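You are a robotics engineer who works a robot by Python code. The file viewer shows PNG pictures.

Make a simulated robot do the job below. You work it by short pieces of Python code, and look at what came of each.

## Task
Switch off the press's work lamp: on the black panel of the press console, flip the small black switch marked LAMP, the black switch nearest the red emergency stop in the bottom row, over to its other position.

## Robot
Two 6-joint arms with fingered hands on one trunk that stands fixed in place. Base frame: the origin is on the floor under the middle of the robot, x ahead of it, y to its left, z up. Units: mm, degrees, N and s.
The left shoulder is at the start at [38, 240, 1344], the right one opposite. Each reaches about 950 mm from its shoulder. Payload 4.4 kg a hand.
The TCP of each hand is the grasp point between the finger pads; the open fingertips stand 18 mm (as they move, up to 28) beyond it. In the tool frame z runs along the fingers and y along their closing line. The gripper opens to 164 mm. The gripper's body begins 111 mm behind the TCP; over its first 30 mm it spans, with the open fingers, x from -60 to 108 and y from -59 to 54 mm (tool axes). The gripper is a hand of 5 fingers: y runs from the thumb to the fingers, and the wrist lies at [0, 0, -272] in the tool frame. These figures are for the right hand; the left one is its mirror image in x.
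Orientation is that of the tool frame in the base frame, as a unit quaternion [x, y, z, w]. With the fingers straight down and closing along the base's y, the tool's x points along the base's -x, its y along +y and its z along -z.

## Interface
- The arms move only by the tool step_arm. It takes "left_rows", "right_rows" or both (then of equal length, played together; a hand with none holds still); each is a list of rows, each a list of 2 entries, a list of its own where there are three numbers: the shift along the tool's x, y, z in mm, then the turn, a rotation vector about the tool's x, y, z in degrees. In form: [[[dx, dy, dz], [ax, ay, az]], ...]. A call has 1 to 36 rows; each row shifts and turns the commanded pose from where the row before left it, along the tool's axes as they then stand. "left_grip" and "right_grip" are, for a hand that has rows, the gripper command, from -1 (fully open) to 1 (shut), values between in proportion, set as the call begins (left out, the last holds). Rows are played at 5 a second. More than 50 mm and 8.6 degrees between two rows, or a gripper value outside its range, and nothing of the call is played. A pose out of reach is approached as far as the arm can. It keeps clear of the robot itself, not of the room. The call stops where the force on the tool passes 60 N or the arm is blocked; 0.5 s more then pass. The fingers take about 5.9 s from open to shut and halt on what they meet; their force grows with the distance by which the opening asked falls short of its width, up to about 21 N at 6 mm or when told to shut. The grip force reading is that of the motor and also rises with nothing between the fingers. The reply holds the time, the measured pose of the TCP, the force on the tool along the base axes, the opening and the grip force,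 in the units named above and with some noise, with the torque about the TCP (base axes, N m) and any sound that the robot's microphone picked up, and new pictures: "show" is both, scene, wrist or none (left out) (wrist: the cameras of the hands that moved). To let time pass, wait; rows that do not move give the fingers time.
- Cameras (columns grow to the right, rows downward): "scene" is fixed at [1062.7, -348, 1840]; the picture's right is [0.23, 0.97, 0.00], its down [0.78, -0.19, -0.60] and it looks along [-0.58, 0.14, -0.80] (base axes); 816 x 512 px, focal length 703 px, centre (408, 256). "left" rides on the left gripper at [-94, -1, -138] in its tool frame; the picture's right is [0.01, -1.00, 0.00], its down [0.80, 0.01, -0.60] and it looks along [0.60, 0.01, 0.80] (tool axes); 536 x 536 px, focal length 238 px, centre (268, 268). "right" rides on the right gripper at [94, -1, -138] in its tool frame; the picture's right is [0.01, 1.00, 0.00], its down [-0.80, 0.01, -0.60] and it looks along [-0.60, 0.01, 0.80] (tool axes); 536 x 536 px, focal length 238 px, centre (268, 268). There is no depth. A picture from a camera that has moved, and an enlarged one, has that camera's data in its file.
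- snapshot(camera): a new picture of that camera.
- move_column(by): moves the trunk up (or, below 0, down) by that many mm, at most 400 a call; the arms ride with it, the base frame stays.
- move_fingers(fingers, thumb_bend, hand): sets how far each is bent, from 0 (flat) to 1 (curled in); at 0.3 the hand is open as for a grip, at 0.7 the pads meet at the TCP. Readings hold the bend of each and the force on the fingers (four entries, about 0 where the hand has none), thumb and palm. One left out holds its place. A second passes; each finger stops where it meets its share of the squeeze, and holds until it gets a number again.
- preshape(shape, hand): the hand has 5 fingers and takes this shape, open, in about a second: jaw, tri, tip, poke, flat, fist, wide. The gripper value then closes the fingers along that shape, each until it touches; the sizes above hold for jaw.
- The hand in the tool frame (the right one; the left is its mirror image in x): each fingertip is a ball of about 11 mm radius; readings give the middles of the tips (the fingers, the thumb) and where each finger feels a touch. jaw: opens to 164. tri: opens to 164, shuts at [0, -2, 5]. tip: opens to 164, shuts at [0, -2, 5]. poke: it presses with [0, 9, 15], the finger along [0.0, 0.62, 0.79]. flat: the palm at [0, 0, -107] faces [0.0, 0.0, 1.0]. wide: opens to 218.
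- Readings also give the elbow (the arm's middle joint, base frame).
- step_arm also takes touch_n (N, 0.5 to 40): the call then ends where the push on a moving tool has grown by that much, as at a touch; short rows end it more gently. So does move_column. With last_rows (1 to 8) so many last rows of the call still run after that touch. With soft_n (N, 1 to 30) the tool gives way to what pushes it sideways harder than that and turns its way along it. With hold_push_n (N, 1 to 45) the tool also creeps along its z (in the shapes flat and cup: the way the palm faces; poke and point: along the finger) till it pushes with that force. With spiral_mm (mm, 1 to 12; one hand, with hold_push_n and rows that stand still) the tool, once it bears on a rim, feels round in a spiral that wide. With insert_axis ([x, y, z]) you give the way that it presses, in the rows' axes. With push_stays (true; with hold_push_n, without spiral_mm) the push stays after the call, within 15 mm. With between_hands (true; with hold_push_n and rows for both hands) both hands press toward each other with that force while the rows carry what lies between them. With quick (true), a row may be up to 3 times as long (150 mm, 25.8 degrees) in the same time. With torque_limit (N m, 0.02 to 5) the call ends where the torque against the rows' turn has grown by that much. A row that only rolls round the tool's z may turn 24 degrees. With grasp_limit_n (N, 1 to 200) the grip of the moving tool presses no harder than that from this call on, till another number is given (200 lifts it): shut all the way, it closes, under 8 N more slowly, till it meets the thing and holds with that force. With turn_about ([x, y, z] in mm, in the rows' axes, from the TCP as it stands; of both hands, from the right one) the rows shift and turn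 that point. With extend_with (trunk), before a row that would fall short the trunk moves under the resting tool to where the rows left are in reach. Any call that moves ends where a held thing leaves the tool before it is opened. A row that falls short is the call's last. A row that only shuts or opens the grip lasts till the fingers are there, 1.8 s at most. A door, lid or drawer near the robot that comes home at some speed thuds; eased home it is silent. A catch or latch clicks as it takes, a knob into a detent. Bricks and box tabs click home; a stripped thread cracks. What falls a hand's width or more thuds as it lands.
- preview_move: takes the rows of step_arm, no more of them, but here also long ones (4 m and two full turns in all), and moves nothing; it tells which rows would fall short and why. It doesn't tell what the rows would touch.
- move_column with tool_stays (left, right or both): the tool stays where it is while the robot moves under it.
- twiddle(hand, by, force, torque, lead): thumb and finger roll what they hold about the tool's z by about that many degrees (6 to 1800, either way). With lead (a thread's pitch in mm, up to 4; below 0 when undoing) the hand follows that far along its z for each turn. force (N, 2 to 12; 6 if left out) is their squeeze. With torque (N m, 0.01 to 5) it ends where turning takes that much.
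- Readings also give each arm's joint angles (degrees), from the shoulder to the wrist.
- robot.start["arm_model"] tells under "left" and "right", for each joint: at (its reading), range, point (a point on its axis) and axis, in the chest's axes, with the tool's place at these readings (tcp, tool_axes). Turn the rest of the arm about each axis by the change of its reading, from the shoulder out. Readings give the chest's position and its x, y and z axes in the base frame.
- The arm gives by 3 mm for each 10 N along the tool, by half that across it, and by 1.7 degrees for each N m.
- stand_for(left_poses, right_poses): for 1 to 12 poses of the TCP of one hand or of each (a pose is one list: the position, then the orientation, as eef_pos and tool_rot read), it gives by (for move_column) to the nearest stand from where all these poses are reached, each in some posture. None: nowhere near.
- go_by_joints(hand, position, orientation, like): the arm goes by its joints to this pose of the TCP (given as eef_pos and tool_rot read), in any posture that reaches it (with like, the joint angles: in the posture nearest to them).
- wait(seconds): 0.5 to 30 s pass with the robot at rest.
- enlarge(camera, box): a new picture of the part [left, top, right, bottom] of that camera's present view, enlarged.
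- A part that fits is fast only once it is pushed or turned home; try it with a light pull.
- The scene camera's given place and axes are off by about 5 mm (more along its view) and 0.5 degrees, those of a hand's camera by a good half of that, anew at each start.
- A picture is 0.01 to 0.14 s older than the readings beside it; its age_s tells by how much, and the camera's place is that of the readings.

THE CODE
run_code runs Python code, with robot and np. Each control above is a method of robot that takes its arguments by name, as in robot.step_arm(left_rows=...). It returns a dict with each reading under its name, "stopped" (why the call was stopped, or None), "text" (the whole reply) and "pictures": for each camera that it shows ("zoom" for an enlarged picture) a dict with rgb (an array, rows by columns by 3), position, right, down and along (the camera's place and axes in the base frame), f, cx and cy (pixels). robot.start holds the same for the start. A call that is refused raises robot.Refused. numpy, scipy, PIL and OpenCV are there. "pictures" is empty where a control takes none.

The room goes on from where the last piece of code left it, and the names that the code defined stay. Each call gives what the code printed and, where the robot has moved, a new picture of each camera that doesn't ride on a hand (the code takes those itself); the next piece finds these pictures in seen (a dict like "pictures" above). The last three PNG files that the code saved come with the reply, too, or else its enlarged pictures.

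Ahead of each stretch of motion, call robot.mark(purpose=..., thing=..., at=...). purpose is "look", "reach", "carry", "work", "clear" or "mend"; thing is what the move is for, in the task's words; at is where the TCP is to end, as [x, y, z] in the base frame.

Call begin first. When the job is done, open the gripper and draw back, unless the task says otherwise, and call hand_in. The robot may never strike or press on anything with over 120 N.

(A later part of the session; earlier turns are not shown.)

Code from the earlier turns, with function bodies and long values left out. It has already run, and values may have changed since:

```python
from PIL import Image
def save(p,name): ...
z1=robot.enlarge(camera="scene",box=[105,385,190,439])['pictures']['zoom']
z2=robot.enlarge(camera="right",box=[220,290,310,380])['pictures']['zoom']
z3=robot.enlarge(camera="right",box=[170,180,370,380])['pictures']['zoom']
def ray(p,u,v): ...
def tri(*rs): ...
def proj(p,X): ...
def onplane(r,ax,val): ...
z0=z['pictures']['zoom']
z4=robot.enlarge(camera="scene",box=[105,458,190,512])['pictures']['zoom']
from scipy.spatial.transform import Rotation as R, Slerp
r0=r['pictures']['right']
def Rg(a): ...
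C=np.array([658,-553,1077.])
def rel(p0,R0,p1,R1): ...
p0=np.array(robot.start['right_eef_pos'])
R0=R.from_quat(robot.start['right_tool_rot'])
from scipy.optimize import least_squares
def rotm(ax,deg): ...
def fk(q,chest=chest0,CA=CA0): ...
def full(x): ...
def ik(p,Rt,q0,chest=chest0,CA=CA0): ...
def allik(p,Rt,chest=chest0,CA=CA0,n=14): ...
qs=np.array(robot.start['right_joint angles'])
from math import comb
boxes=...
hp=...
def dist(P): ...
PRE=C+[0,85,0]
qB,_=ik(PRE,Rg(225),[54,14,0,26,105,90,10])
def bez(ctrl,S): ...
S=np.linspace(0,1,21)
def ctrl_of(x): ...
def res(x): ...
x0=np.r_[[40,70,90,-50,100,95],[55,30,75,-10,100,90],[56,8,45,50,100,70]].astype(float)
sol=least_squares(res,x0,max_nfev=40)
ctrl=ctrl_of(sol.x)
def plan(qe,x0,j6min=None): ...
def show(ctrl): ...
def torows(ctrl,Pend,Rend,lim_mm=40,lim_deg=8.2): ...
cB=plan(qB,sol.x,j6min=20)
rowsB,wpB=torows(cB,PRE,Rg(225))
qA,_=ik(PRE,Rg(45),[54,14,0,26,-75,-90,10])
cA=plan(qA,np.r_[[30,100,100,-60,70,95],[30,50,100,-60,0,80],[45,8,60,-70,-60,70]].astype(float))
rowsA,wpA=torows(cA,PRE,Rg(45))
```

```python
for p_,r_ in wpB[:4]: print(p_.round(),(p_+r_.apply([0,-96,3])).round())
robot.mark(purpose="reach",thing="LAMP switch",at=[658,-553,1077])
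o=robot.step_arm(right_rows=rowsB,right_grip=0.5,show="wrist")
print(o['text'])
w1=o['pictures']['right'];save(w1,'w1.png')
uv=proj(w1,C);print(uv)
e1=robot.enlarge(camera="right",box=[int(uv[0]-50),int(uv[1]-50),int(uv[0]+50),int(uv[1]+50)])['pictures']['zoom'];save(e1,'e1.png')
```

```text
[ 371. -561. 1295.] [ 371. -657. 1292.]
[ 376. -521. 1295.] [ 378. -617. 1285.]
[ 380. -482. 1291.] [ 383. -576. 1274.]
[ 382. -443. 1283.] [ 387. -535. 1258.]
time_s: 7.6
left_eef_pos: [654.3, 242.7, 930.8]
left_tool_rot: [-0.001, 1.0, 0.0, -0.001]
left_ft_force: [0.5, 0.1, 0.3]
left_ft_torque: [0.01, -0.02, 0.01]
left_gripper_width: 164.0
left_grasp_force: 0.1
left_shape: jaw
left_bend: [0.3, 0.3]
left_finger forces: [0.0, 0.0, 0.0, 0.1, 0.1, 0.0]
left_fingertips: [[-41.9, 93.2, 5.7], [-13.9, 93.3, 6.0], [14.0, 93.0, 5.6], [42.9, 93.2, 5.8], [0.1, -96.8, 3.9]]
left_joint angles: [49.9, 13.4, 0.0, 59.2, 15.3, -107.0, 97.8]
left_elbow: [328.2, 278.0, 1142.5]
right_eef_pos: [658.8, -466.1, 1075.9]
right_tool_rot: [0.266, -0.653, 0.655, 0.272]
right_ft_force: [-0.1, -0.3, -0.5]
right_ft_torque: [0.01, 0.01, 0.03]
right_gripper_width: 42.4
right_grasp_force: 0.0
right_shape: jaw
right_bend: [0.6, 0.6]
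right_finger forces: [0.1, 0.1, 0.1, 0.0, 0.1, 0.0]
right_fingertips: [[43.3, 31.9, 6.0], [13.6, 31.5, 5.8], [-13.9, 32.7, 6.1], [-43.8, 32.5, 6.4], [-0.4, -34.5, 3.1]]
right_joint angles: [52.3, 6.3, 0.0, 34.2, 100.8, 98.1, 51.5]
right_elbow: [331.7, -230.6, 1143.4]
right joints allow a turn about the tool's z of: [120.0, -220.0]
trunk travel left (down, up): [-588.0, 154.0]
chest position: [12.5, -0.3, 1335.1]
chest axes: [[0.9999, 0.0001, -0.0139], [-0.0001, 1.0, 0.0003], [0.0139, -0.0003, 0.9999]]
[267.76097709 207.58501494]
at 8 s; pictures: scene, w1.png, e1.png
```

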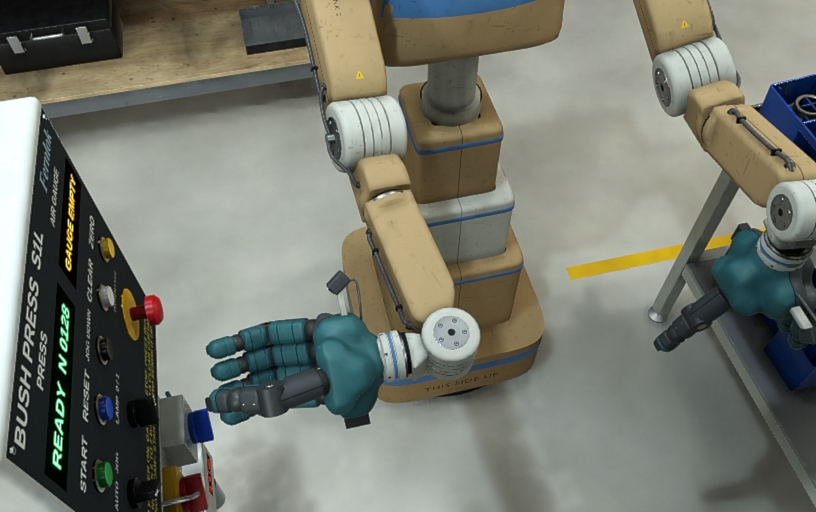

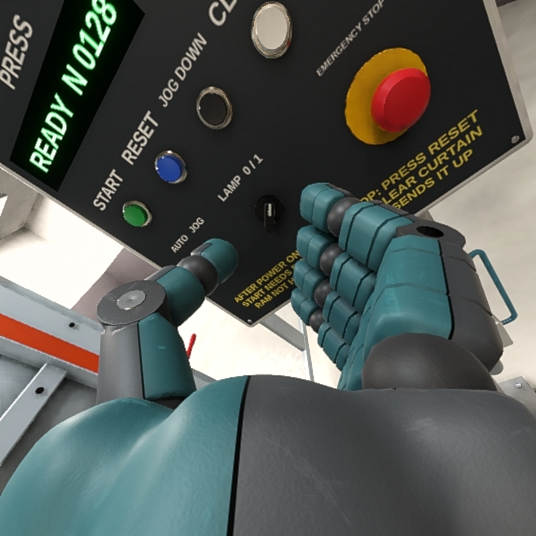

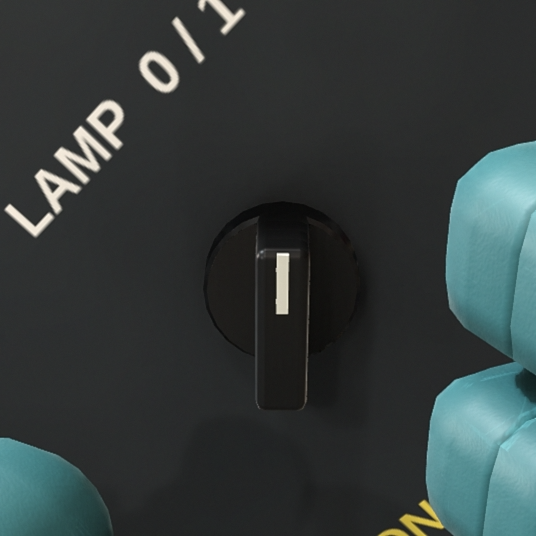

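```python
print('mark top',tri(ray(e1,282.5,253),ray(z1,462,103)),tri(ray(e1,282.5,253),ray(z2,306,122)),tri(ray(e1,282.5,253),ray(z1,462,103),ray(z2,306,122)))
print('mark bot',tri(ray(e1,282,314),ray(z1,484,193)))
print('end',tri(ray(e1,281.5,409),ray(z1,518,347)))
for nm,a,b,c in (('white',(272,29),(239,37),(244,136)),('black',(213,107),(238,153),(245,296)),('blue',(168.5,167),(238,282),(246,429))):
    print(nm,tri(ray(w1,*a),ray(z0,*b)),tri(ray(w1,*a),ray(z2,*c)))
print('estop',tri(ray(w1,405,97),ray(z0,347,66)),tri(ray(w1,405,97),ray(z3,288,207)))
for y in (-547,-550,-553):
    a=onplane(ray(e1,282.5,251),1,y);b=onplane(ray(e1,281.5,409),1,y)
    print(y,(a+b)/2,np.linalg.norm(a-b),np.degrees(np.arctan2(-(a-b)[0],(a-b)[2])),np.linalg.norm(onplane(ray(e1,256,330),1,y)-onplane(ray(e1,308,330),1,y)))
for y in (-569,-572,-575,-580):
    print(y,onplane(ray(e1,283,285),1,y),onplane(ray(e1,283,202),1,y),onplane(ray(e1,205,285),1,y),onplane(ray(e1,361,285),1,y))
```

```text
mark top (array([ 649.1, -551.1, 1082. ]), [5.3, 5.3]) (array([ 653.7, -548.9, 1080. ]), [0.9, 0.9]) (array([ 649.7, -549.9, 1083.4]), [5.3, 5.6, 1.5])
mark bot (array([ 657.3, -550.8, 1073.7]), [5.3, 5.3])
end (array([ 671.3, -550.8, 1059.6]), [5.1, 5.1])
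white (array([ 560.7, -576.3, 1170.4]), [4.4, 4.4]) (array([ 565.9, -568.5, 1167.8]), [1.0, 1.0])
black (array([ 630.7, -574.7, 1171.1]), [4.3, 4.3]) (array([ 633.9, -568.8, 1168.9]), [1.0, 1.0])
blue (array([ 700. , -572.9, 1171.1]), [4.2, 4.2]) (array([ 702.9, -568.9, 1169.5]), [1.2, 1.2])
estop (array([ 518.4, -549. , 1069.6]), [3.2, 3.2]) (array([ 524.1, -540.3, 1070.9]), [0.2, 0.2])
-547 [ 663.45 -547.   1068.85] 31.678699468254738 44.744216969260826 9.687620966986636
-550 [ 664.4  -550.   1067.85] 32.17405787276443 44.62223110377121 9.75909831900465
-553 [ 665.35 -553.   1066.85] 32.527219370859314 44.750889484846894 9.970456358662844
-569 [ 663.1 -569.  1068.8] [ 651.4 -569.  1080.8] [ 674.2 -569.  1079.7] [ 651.9 -569.  1057.9]
-572 [ 663.9 -572.  1067.9] [ 652.1 -572.  1080.1] [ 675.2 -572.  1079. ] [ 652.7 -572.  1056.8]
-575 [ 664.8 -575.  1067. ] [ 652.8 -575.  1079.3] [ 676.2 -575.  1078.2] [ 653.4 -575.  1055.8]
-580 [ 666.2 -580.  1065.5] [ 654.  -580.  1078.1] [ 677.9 -580.  1076.9] [ 654.6 -580.  1054.1]
at 8 s; pictures: none, as the robot has not moved
```

```python
from PIL import ImageDraw
p1=np.array(o['right_eef_pos']);R1=R.from_quat(o['right_tool_rot'])
tips=p1+R1.apply(o['right_fingertips'])
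def overlay(p,pts,name,rad=11):
    im=Image.fromarray(p['rgb']);d=ImageDraw.Draw(im)
    for t in pts:
        v=t-p['position'];v/=np.linalg.norm(v);a=np.cross(v,[0,0,1]);a/=np.linalg.norm(a);b=np.cross(v,a)
        d.line([tuple(proj(p,t+rad*(a*np.cos(k)+b*np.sin(k)))) for k in np.linspace(0,2*np.pi,40)],fill=(255,0,0))
        print(proj(p,t).round(1))
    im.save(name)
s2=robot.enlarge(camera="scene",box=[120,320,300,433])['pictures']['zoom'];overlay(s2,tips,'a.png')
e2=robot.enlarge(camera="right",box=[180,160,360,340])['pictures']['zoom'];overlay(e2,tips,'b.png')
```

```text
[458.1 148.5]
[480.5 253.9]
[499.8 349.2]
[520.1 453.4]
[478.9 382.1]
[418.4 102.6]
[398.1 229. ]
[388.8 323.1]
[375.  407.4]
[117.7 282.2]
at 8 s; pictures: a.png, b.png
```

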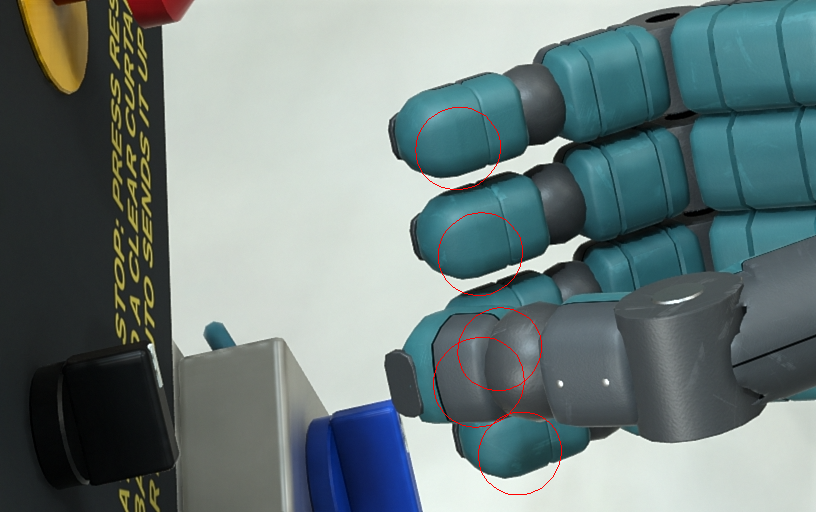

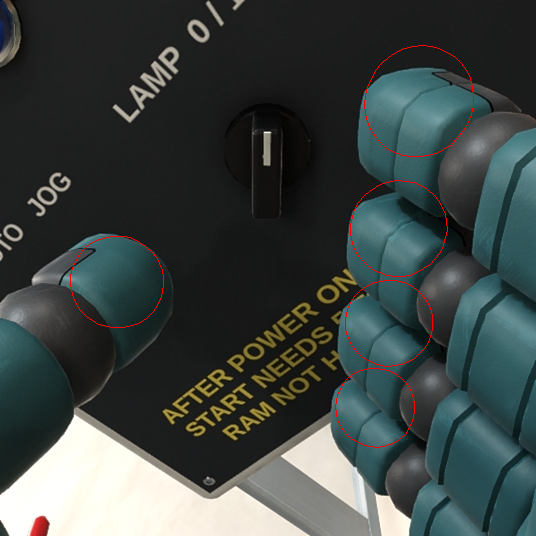

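```python
obs={'mt':[(e1,'h1',282.5,253),(z1,'s',462,103),(z2,'h0',306,122)],
'mb':[(e1,'h1',282,314),(z1,'s',484,193)],
'end':[(e1,'h1',281.5,409),(z1,'s',518,347)],
'white':[(w1,'h1',272,29),(z0,'s',239,37),(z2,'h0',244,136)],
'black':[(w1,'h1',213,107),(z0,'s',238,153),(z2,'h0',245,296)],
'blue':[(w1,'h1',168.5,167),(z0,'s',238,282),(z2,'h0',246,429)],
'estop':[(w1,'h1',405,97),(z0,'s',347,66),(z3,'h0',288,207)],
'auto':[(z4,'s',487,353),(z2,'h0',300,324)]}
known=[(tips[0],s2,'s',438,131),(tips[1],s2,'s',459,235),(tips[3],s2,'s',499,436),(tips[0],e2,'h1',414,121),(tips[1],e2,'h1',397,243),(tips[2],e2,'h1',385,335),(tips[4],e2,'h1',119,287)]
poses={'h0':R0,'h1':R1}
def cam(p,k,x):
    if k=='s': dt=x[:3];dR=R.from_rotvec(x[3:6],degrees=True)
    else: dt=poses[k].apply(x[6:9]);dR=R.from_rotvec(poses[k].apply(x[9:12]),degrees=True)
    return dict(p,position=p['position']+dt,right=dR.apply(p['right']),down=dR.apply(p['down']),along=dR.apply(p['along']))
names=list(obs)
def rb(x):
    out=list(x[:3]/5)+list(x[3:6]/.5)+list(x[6:9]/3)+list(x[9:12]/.3)
    for i,n in enumerate(names):
        X=x[12+3*i:15+3*i]
        for p,k,u,v in obs[n]:
            out+=list((proj(cam(p,k,x),X)-[u,v])/p['f']*((X-p['position'])@p['along'])/0.8)
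    for X,p,k,u,v in known: out+=list((proj(cam(p,k,x),X)-[u,v])/p['f']*((X-p['position'])@p['along'])/2.0)
    return np.array(out)
xb=least_squares(rb,np.r_[np.zeros(12),np.concatenate([tri(*[ray(p,u,v) for p,k,u,v in obs[n]])[0] for n in names])])
print(xb.cost,xb.x[:12].round(2))
PP={n:xb.x[12+3*i:15+3*i] for i,n in enumerate(names)}
for n in names: print(n,PP[n].round(1))
Cc=(PP['mt']+PP['end'])/2;print('centre',Cc.round(1))
c1=cam(z1,'s',xb.x)
for dy in (0,-20,-22,-24,-30,-32): print(dy,proj(c1,PP['mt']+[0,dy,0]).round(),proj(c1,PP['end']+[0,dy,0]).round())
```

```text
8.914252093034284 [ 3.22  1.23 -2.16 -0.01 -0.21 -0.55  3.05  0.15 -0.43 -0.03  0.04  0.08]
mt [ 650.1 -548.2 1081.8]
mb [ 658.3 -547.4 1073.7]
end [ 672.5 -547.9 1059.4]
white [ 562.3 -569.  1169.5]
black [ 631.  -569.2 1170.3]
blue [ 700.3 -569.1 1170.7]
estop [ 521.4 -541.  1071.4]
auto [ 767.7 -549.1 1082. ]
centre [ 661.3 -548.  1070.6]
0 [457. 109.] [519. 349.]
-20 [290. 145.] [353. 386.]
-22 [273. 149.] [337. 390.]
-24 [257. 153.] [320. 393.]
-30 [206. 164.] [270. 405.]
-32 [189. 167.] [253. 408.]
at 8 s; pictures: none, as the robot has not moved
```

```python
G=np.array([Cc[0],-551,Cc[2]])+Rg(225).apply([0,1.2,0])
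def line(pa,Ra,pb,Rb,fr):
    sl=Slerp([0,1],R.concatenate([Ra,Rb]));fr=[0]+list(fr)
    wp=[(pa+(pb-pa)*s,sl(s)) for s in fr]
    return [rel(*wp[i],*wp[i+1]) for i in range(len(fr)-1)]
robot.mark(purpose="reach",thing="LAMP switch",at=[float(v) for v in G])
o=robot.step_arm(right_rows=line(p1,R1,G,Rg(225),[.15,.37,.58,.75,.88,.96,1]),show="wrist")
def rep(o):
    print(o['stopped']);print('\n'.join(l for l in o['text'].split('\n') if not l.startswith('left')))
rep(o);print(G)
e3=robot.enlarge(camera="right",box=[178,170,358,350])['pictures']['zoom'];save(e3,'a.png')
s3=robot.enlarge(camera="scene",box=[80,350,260,463])['pictures']['zoom'];save(s3,'b.png')
```

```text
None
time_s: 9.2
right_eef_pos: [659.4, -551.5, 1068.3]
right_tool_rot: [-0.27, 0.654, -0.654, -0.268]
right_ft_force: [-0.1, 0.2, -0.4]
right_ft_torque: [-0.01, 0.0, 0.0]
right_gripper_width: 42.4
right_grasp_force: 0.0
right_shape: jaw
right_bend: [0.6, 0.6]
right_finger forces: [0.0, 0.0, 0.0, 0.0, 0.0, 0.0]
right_fingertips: [[43.3, 31.9, 6.0], [13.6, 31.5, 5.8], [-13.9, 32.7, 6.1], [-43.8, 32.5, 6.4], [-0.4, -34.5, 3.1]]
right_joint angles: [50.7, 13.5, 0.0, 33.3, 105.2, 91.1, 52.7]
right_elbow: [328.4, -277.3, 1147.4]
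right joints allow a turn about the tool's z of: [110.0, -220.0]
trunk travel left (down, up): [-588.0, 154.0]
chest position: [12.3, -0.7, 1335.2]
chest axes: [[0.9999, 0.0, -0.0137], [0.0, 1.0, 0.0006], [0.0137, -0.0006, 0.9999]]
[ 660.41229962 -551.         1069.74822727]
at 9 s; pictures: scene, a.png, b.png
```

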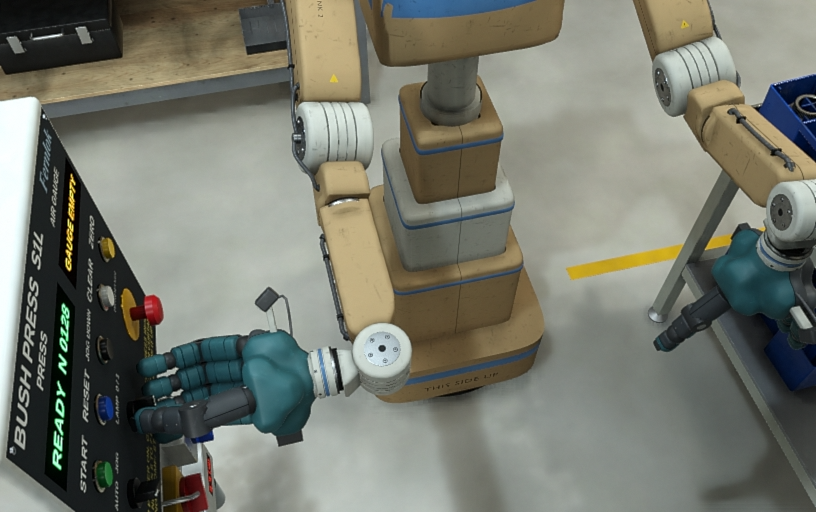

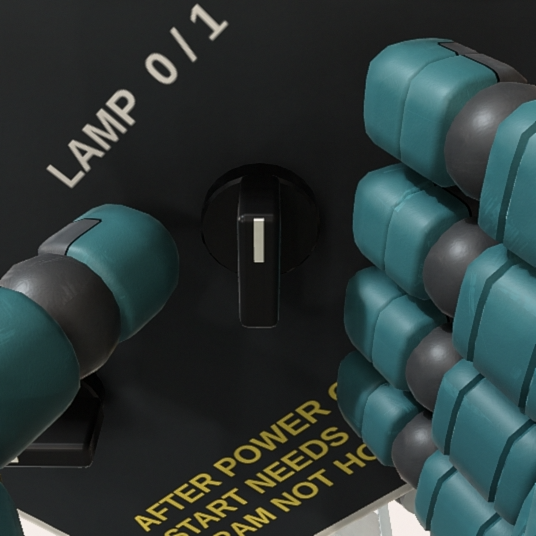

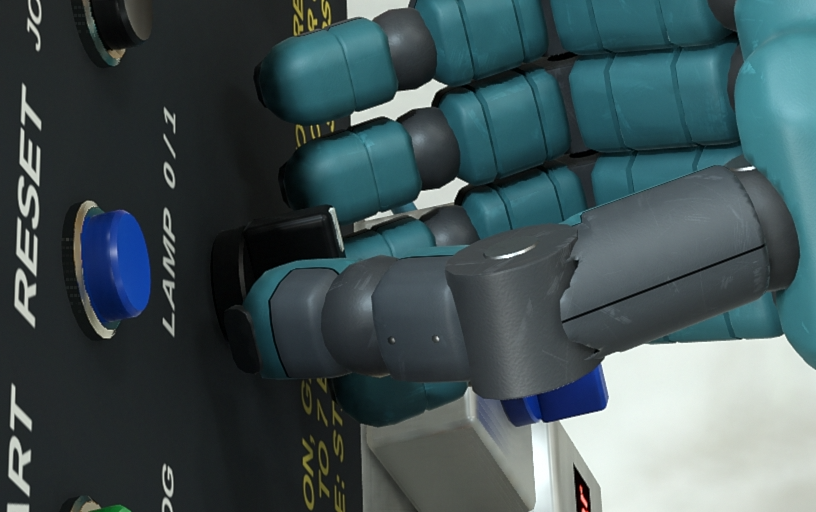

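```python
p2=np.array(o['right_eef_pos']);R2=R.from_quat(o['right_tool_rot']);poses['h2']=R2
ce3=cam(e3,'h2',xb.x);ce1=cam(e1,'h1',xb.x)
print(tri(ray(ce3,259,218),ray(ce1,282.5,253)),tri(ray(ce3,258,326),ray(ce1,281.5,409)))
Z=[[0,0,0],[0,0,0]]
o=robot.step_arm(right_rows=[[[0,-0.75,0],[0,0,0]]]*2+[Z]*7,right_grip=1)
rep(o)
e4=robot.enlarge(camera="right",box=[178,170,358,350])['pictures']['zoom'];save(e4,'a.png')
```

```text
(array([ 651.8, -552.8, 1080.1]), [0.2, 0.2]) (array([ 674.8, -553.5, 1057.2]), [0.1, 0.1])
None
time_s: 13.6
right_eef_pos: [659.3, -551.2, 1068.3]
right_tool_rot: [-0.271, 0.656, -0.651, -0.269]
right_ft_force: [-1.8, 1.3, 0.5]
right_mean force: [-1.99, 0.66, -0.14]
right_ft_torque: [0.09, 0.03, -0.07]
right_gripper_width: 6.7
right_grasp_force: 21.2
right_shape: jaw
right_bend: [0.7, 0.67]
right_finger forces: [0.1, 9.9, 11.4, 0.1, 15.9, 0.0]
right_fingertips: [[43.3, 12.0, 7.5], [13.6, 12.3, 7.2], [-14.3, 10.7, 6.4], [-43.2, 12.4, 7.7], [0.4, -17.8, 1.6]]
right_touch: [-, [13.5, 3.3, 7.3], [-13.8, 4.1, 6.7], -, [0.1, -6.3, 2.4]]
right_joint angles: [50.6, 13.5, 0.0, 33.7, 105.4, 91.3, 52.3]
right_elbow: [327.1, -276.5, 1145.3]
right joints allow a turn about the tool's z of: [110.0, -220.0]
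trunk travel left (down, up): [-588.0, 154.0]
chest position: [13.0, -1.3, 1335.4]
chest axes: [[0.9999, 0.0, -0.0139], [0.0, 1.0, 0.0009], [0.0139, -0.0009, 0.9999]]
at 14 s; pictures: scene, a.png
```

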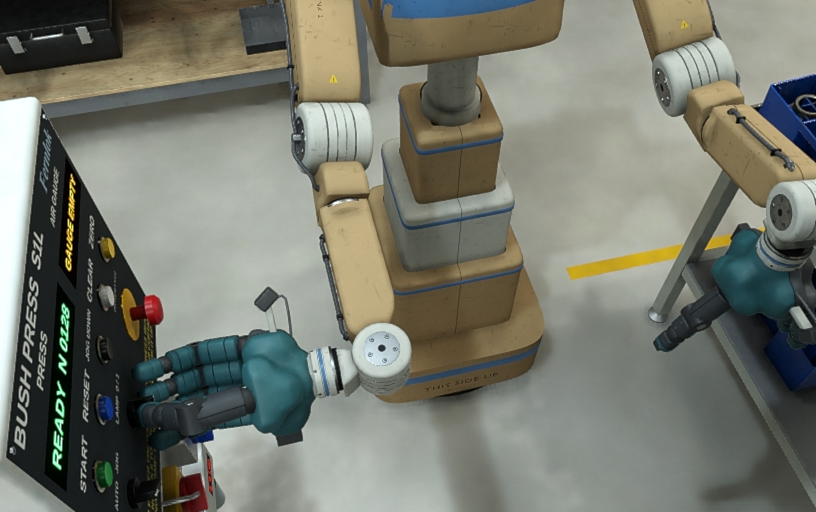

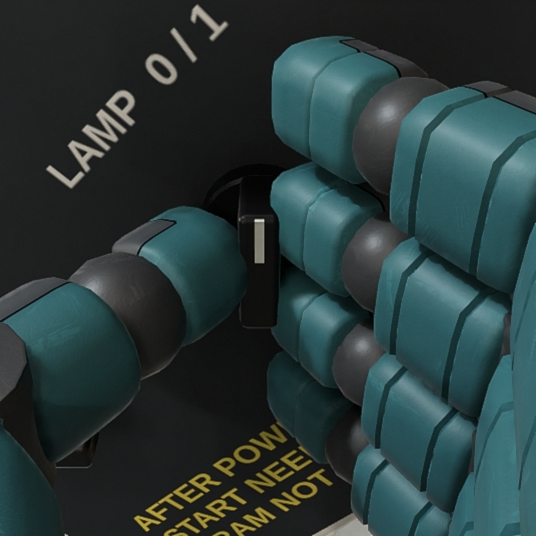

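```python
print(rel(G,Rg(225),G,Rg(135)))
steps=[4]+[7]*10+[6,4,3,3]
rows=[[[0,0,0],[0,0,-s]] for s in steps]
print(sum(steps),robot.preview_move(right_rows=rows)['text'])
robot.mark(purpose="work",thing="LAMP switch",at=[659.3,-551.2,1070.2])
o=robot.step_arm(right_rows=rows,turn_about=[0,-1.4,0],torque_limit=0.45,show="wrist")
rep(o)
save(o['pictures']['right'],'w1.png')
e5=robot.enlarge(camera="right",box=[178,170,358,350])['pictures']['zoom'];save(e5,'a.png')
```

```text
[[0.0, 0.0, 0.0], [-0.0, -0.0, -89.99999999999997]]
90 every row is in reach
right fingertips at the last pose, as now bent (base frame): [[679.0, -558.0, 1113.0], [658.0, -558.0, 1092.0], [638.0, -558.0, 1072.0], [618.0, -558.0, 1052.0], [669.0, -553.0, 1061.0]]
None
time_s: 16.9
right_eef_pos: [657.5, -551.9, 1072.8]
right_tool_rot: [0.656, -0.274, 0.267, 0.651]
right_ft_force: [-3.8, 1.3, -8.6]
right_ft_torque: [-0.02, 0.01, -0.08]
right_gripper_width: 6.6
right_grasp_force: 21.0
right_shape: jaw
right_bend: [0.7, 0.67]
right_finger forces: [0.1, 9.9, 8.3, 0.0, 21.8, 0.0]
right_fingertips: [[42.7, 12.8, 7.0], [13.6, 12.3, 7.2], [-14.3, 10.7, 6.4], [-43.3, 11.5, 6.2], [0.4, -17.8, 1.6]]
right_touch: [-, [13.2, 3.3, 6.3], [-14.6, 2.8, 6.8], -, [-0.3, -6.9, 2.0]]
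right_joint angles: [50.6, 13.6, 0.0, 34.4, 105.6, 91.6, -38.5]
right_elbow: [327.1, -276.5, 1145.3]
right joints allow a turn about the tool's z of: [210.0, -130.0]
trunk travel left (down, up): [-588.0, 154.0]
chest position: [13.0, -1.3, 1335.4]
chest axes: [[0.9999, 0.0, -0.014], [0.0, 1.0, 0.001], [0.014, -0.001, 0.9999]]
heard: click, click
at 17 s; pictures: scene, w1.png, a.png
```

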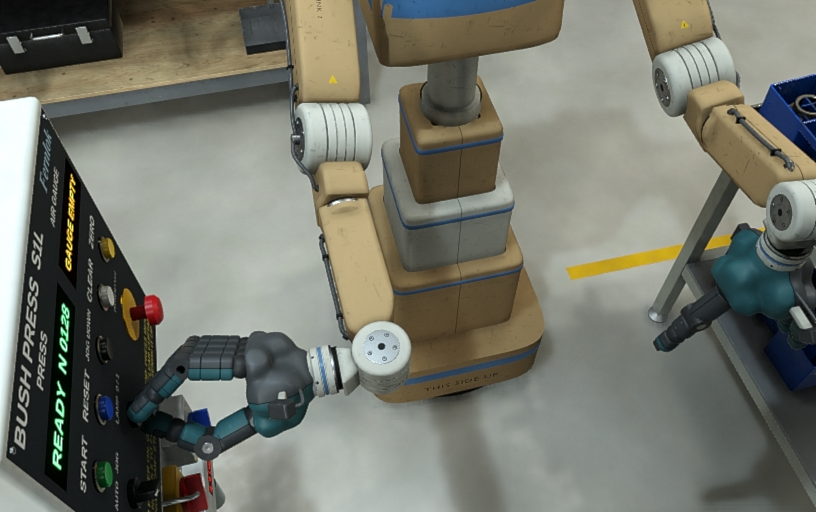

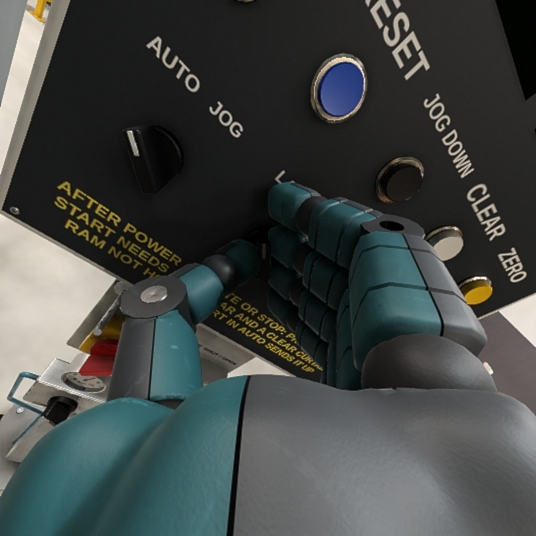

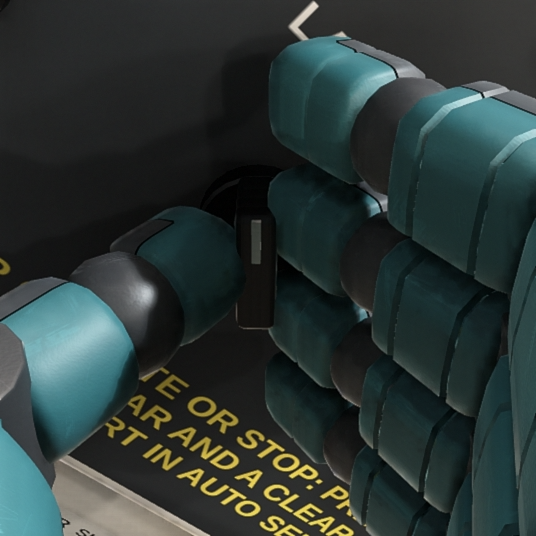

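```python
rows=[[[0,-0.2,-0.3],[0,0,0]]]*2+[[[0,0,-d],[0,0,0]] for d in (0.5,1,2,5,9,13,16,18,18,16,12,7,3)]
print(robot.preview_move(right_rows=rows)['text'])
robot.mark(purpose="clear",thing="LAMP switch",at=[658,-431,1073])
o=robot.step_arm(right_rows=rows,right_grip=-1,show="wrist")
rep(o)
w6=o['pictures']['right'];save(w6,'w1.png')
uv=proj(w6,Cc)
e6=robot.enlarge(camera="right",box=[int(uv[0]-110),int(uv[1]-130),int(uv[0]+90),int(uv[1]+70)])['pictures']['zoom'];save(e6,'a.png')
s6=robot.enlarge(camera="scene",box=[60,280,260,512])['pictures']['zoom'];save(s6,'b.png')
```

```text
every row is in reach
right fingertips at the last pose, as now bent (base frame): [[678.0, -436.0, 1115.0], [658.0, -437.0, 1095.0], [638.0, -437.0, 1075.0], [618.0, -436.0, 1054.0], [669.0, -432.0, 1064.0]]
None
time_s: 23.5
right_eef_pos: [659.3, -429.6, 1073.2]
right_tool_rot: [0.656, -0.271, 0.269, 0.651]
right_ft_force: [0.8, -0.2, -0.5]
right_ft_torque: [0.01, -0.02, 0.01]
right_gripper_width: 163.5
right_grasp_force: 0.1
right_shape: jaw
right_bend: [0.3, 0.3]
right_finger forces: [0.1, 0.0, 0.0, 0.0, 0.0, 0.0]
right_fingertips: [[42.4, 93.5, 6.9], [13.1, 93.4, 7.3], [-13.9, 93.1, 7.5], [-43.3, 92.5, 7.4], [0.0, -95.6, 2.9]]
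right_joint angles: [54.3, 3.4, 0.0, 31.6, 100.5, 100.1, -37.5]
right_elbow: [333.3, -213.6, 1154.2]
right joints allow a turn about the tool's z of: [200.0, -130.0]
trunk travel left (down, up): [-588.0, 153.0]
chest position: [13.4, 0.9, 1335.5]
chest axes: [[0.9999, 0.0, -0.0138], [0.0, 1.0, -0.0002], [0.0138, 0.0002, 0.9999]]
at 24 s; pictures: scene, w1.png, a.png, b.png
```

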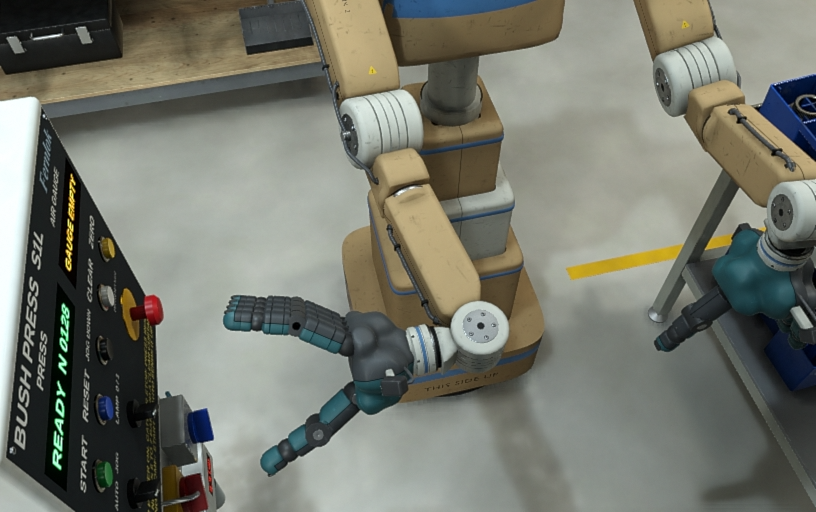

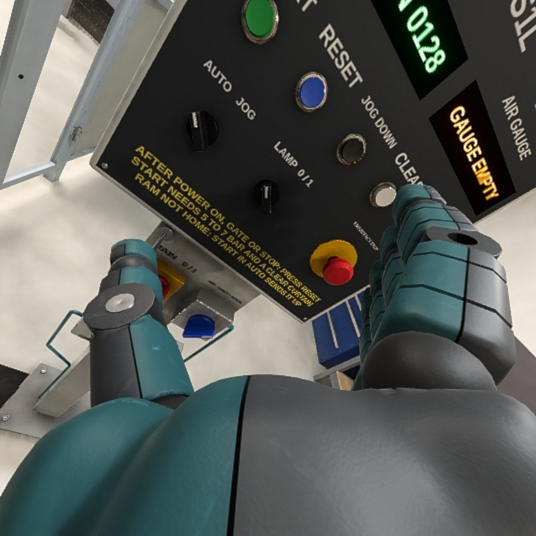

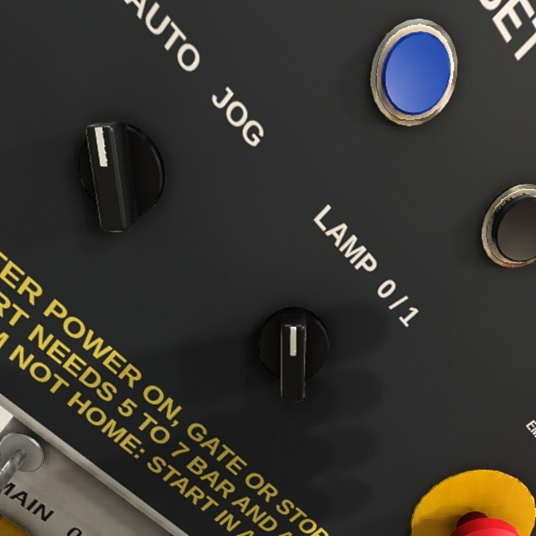

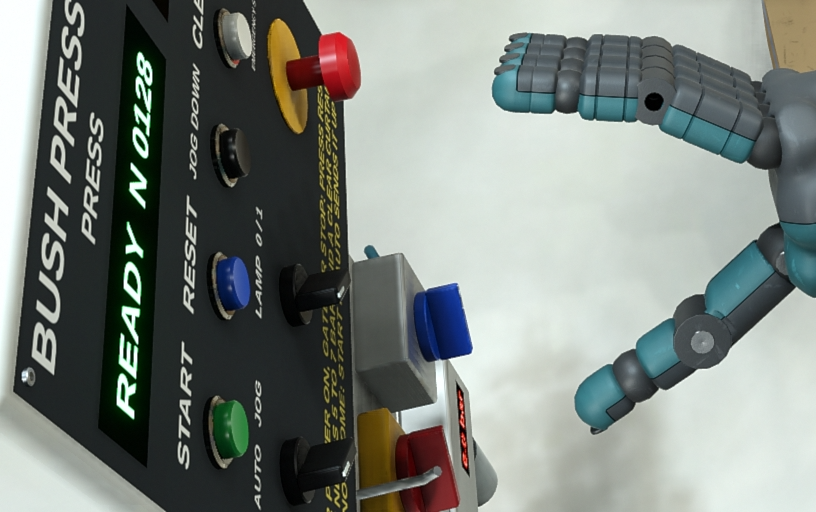

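Request:
hand_in()

```text
Handed in.
```

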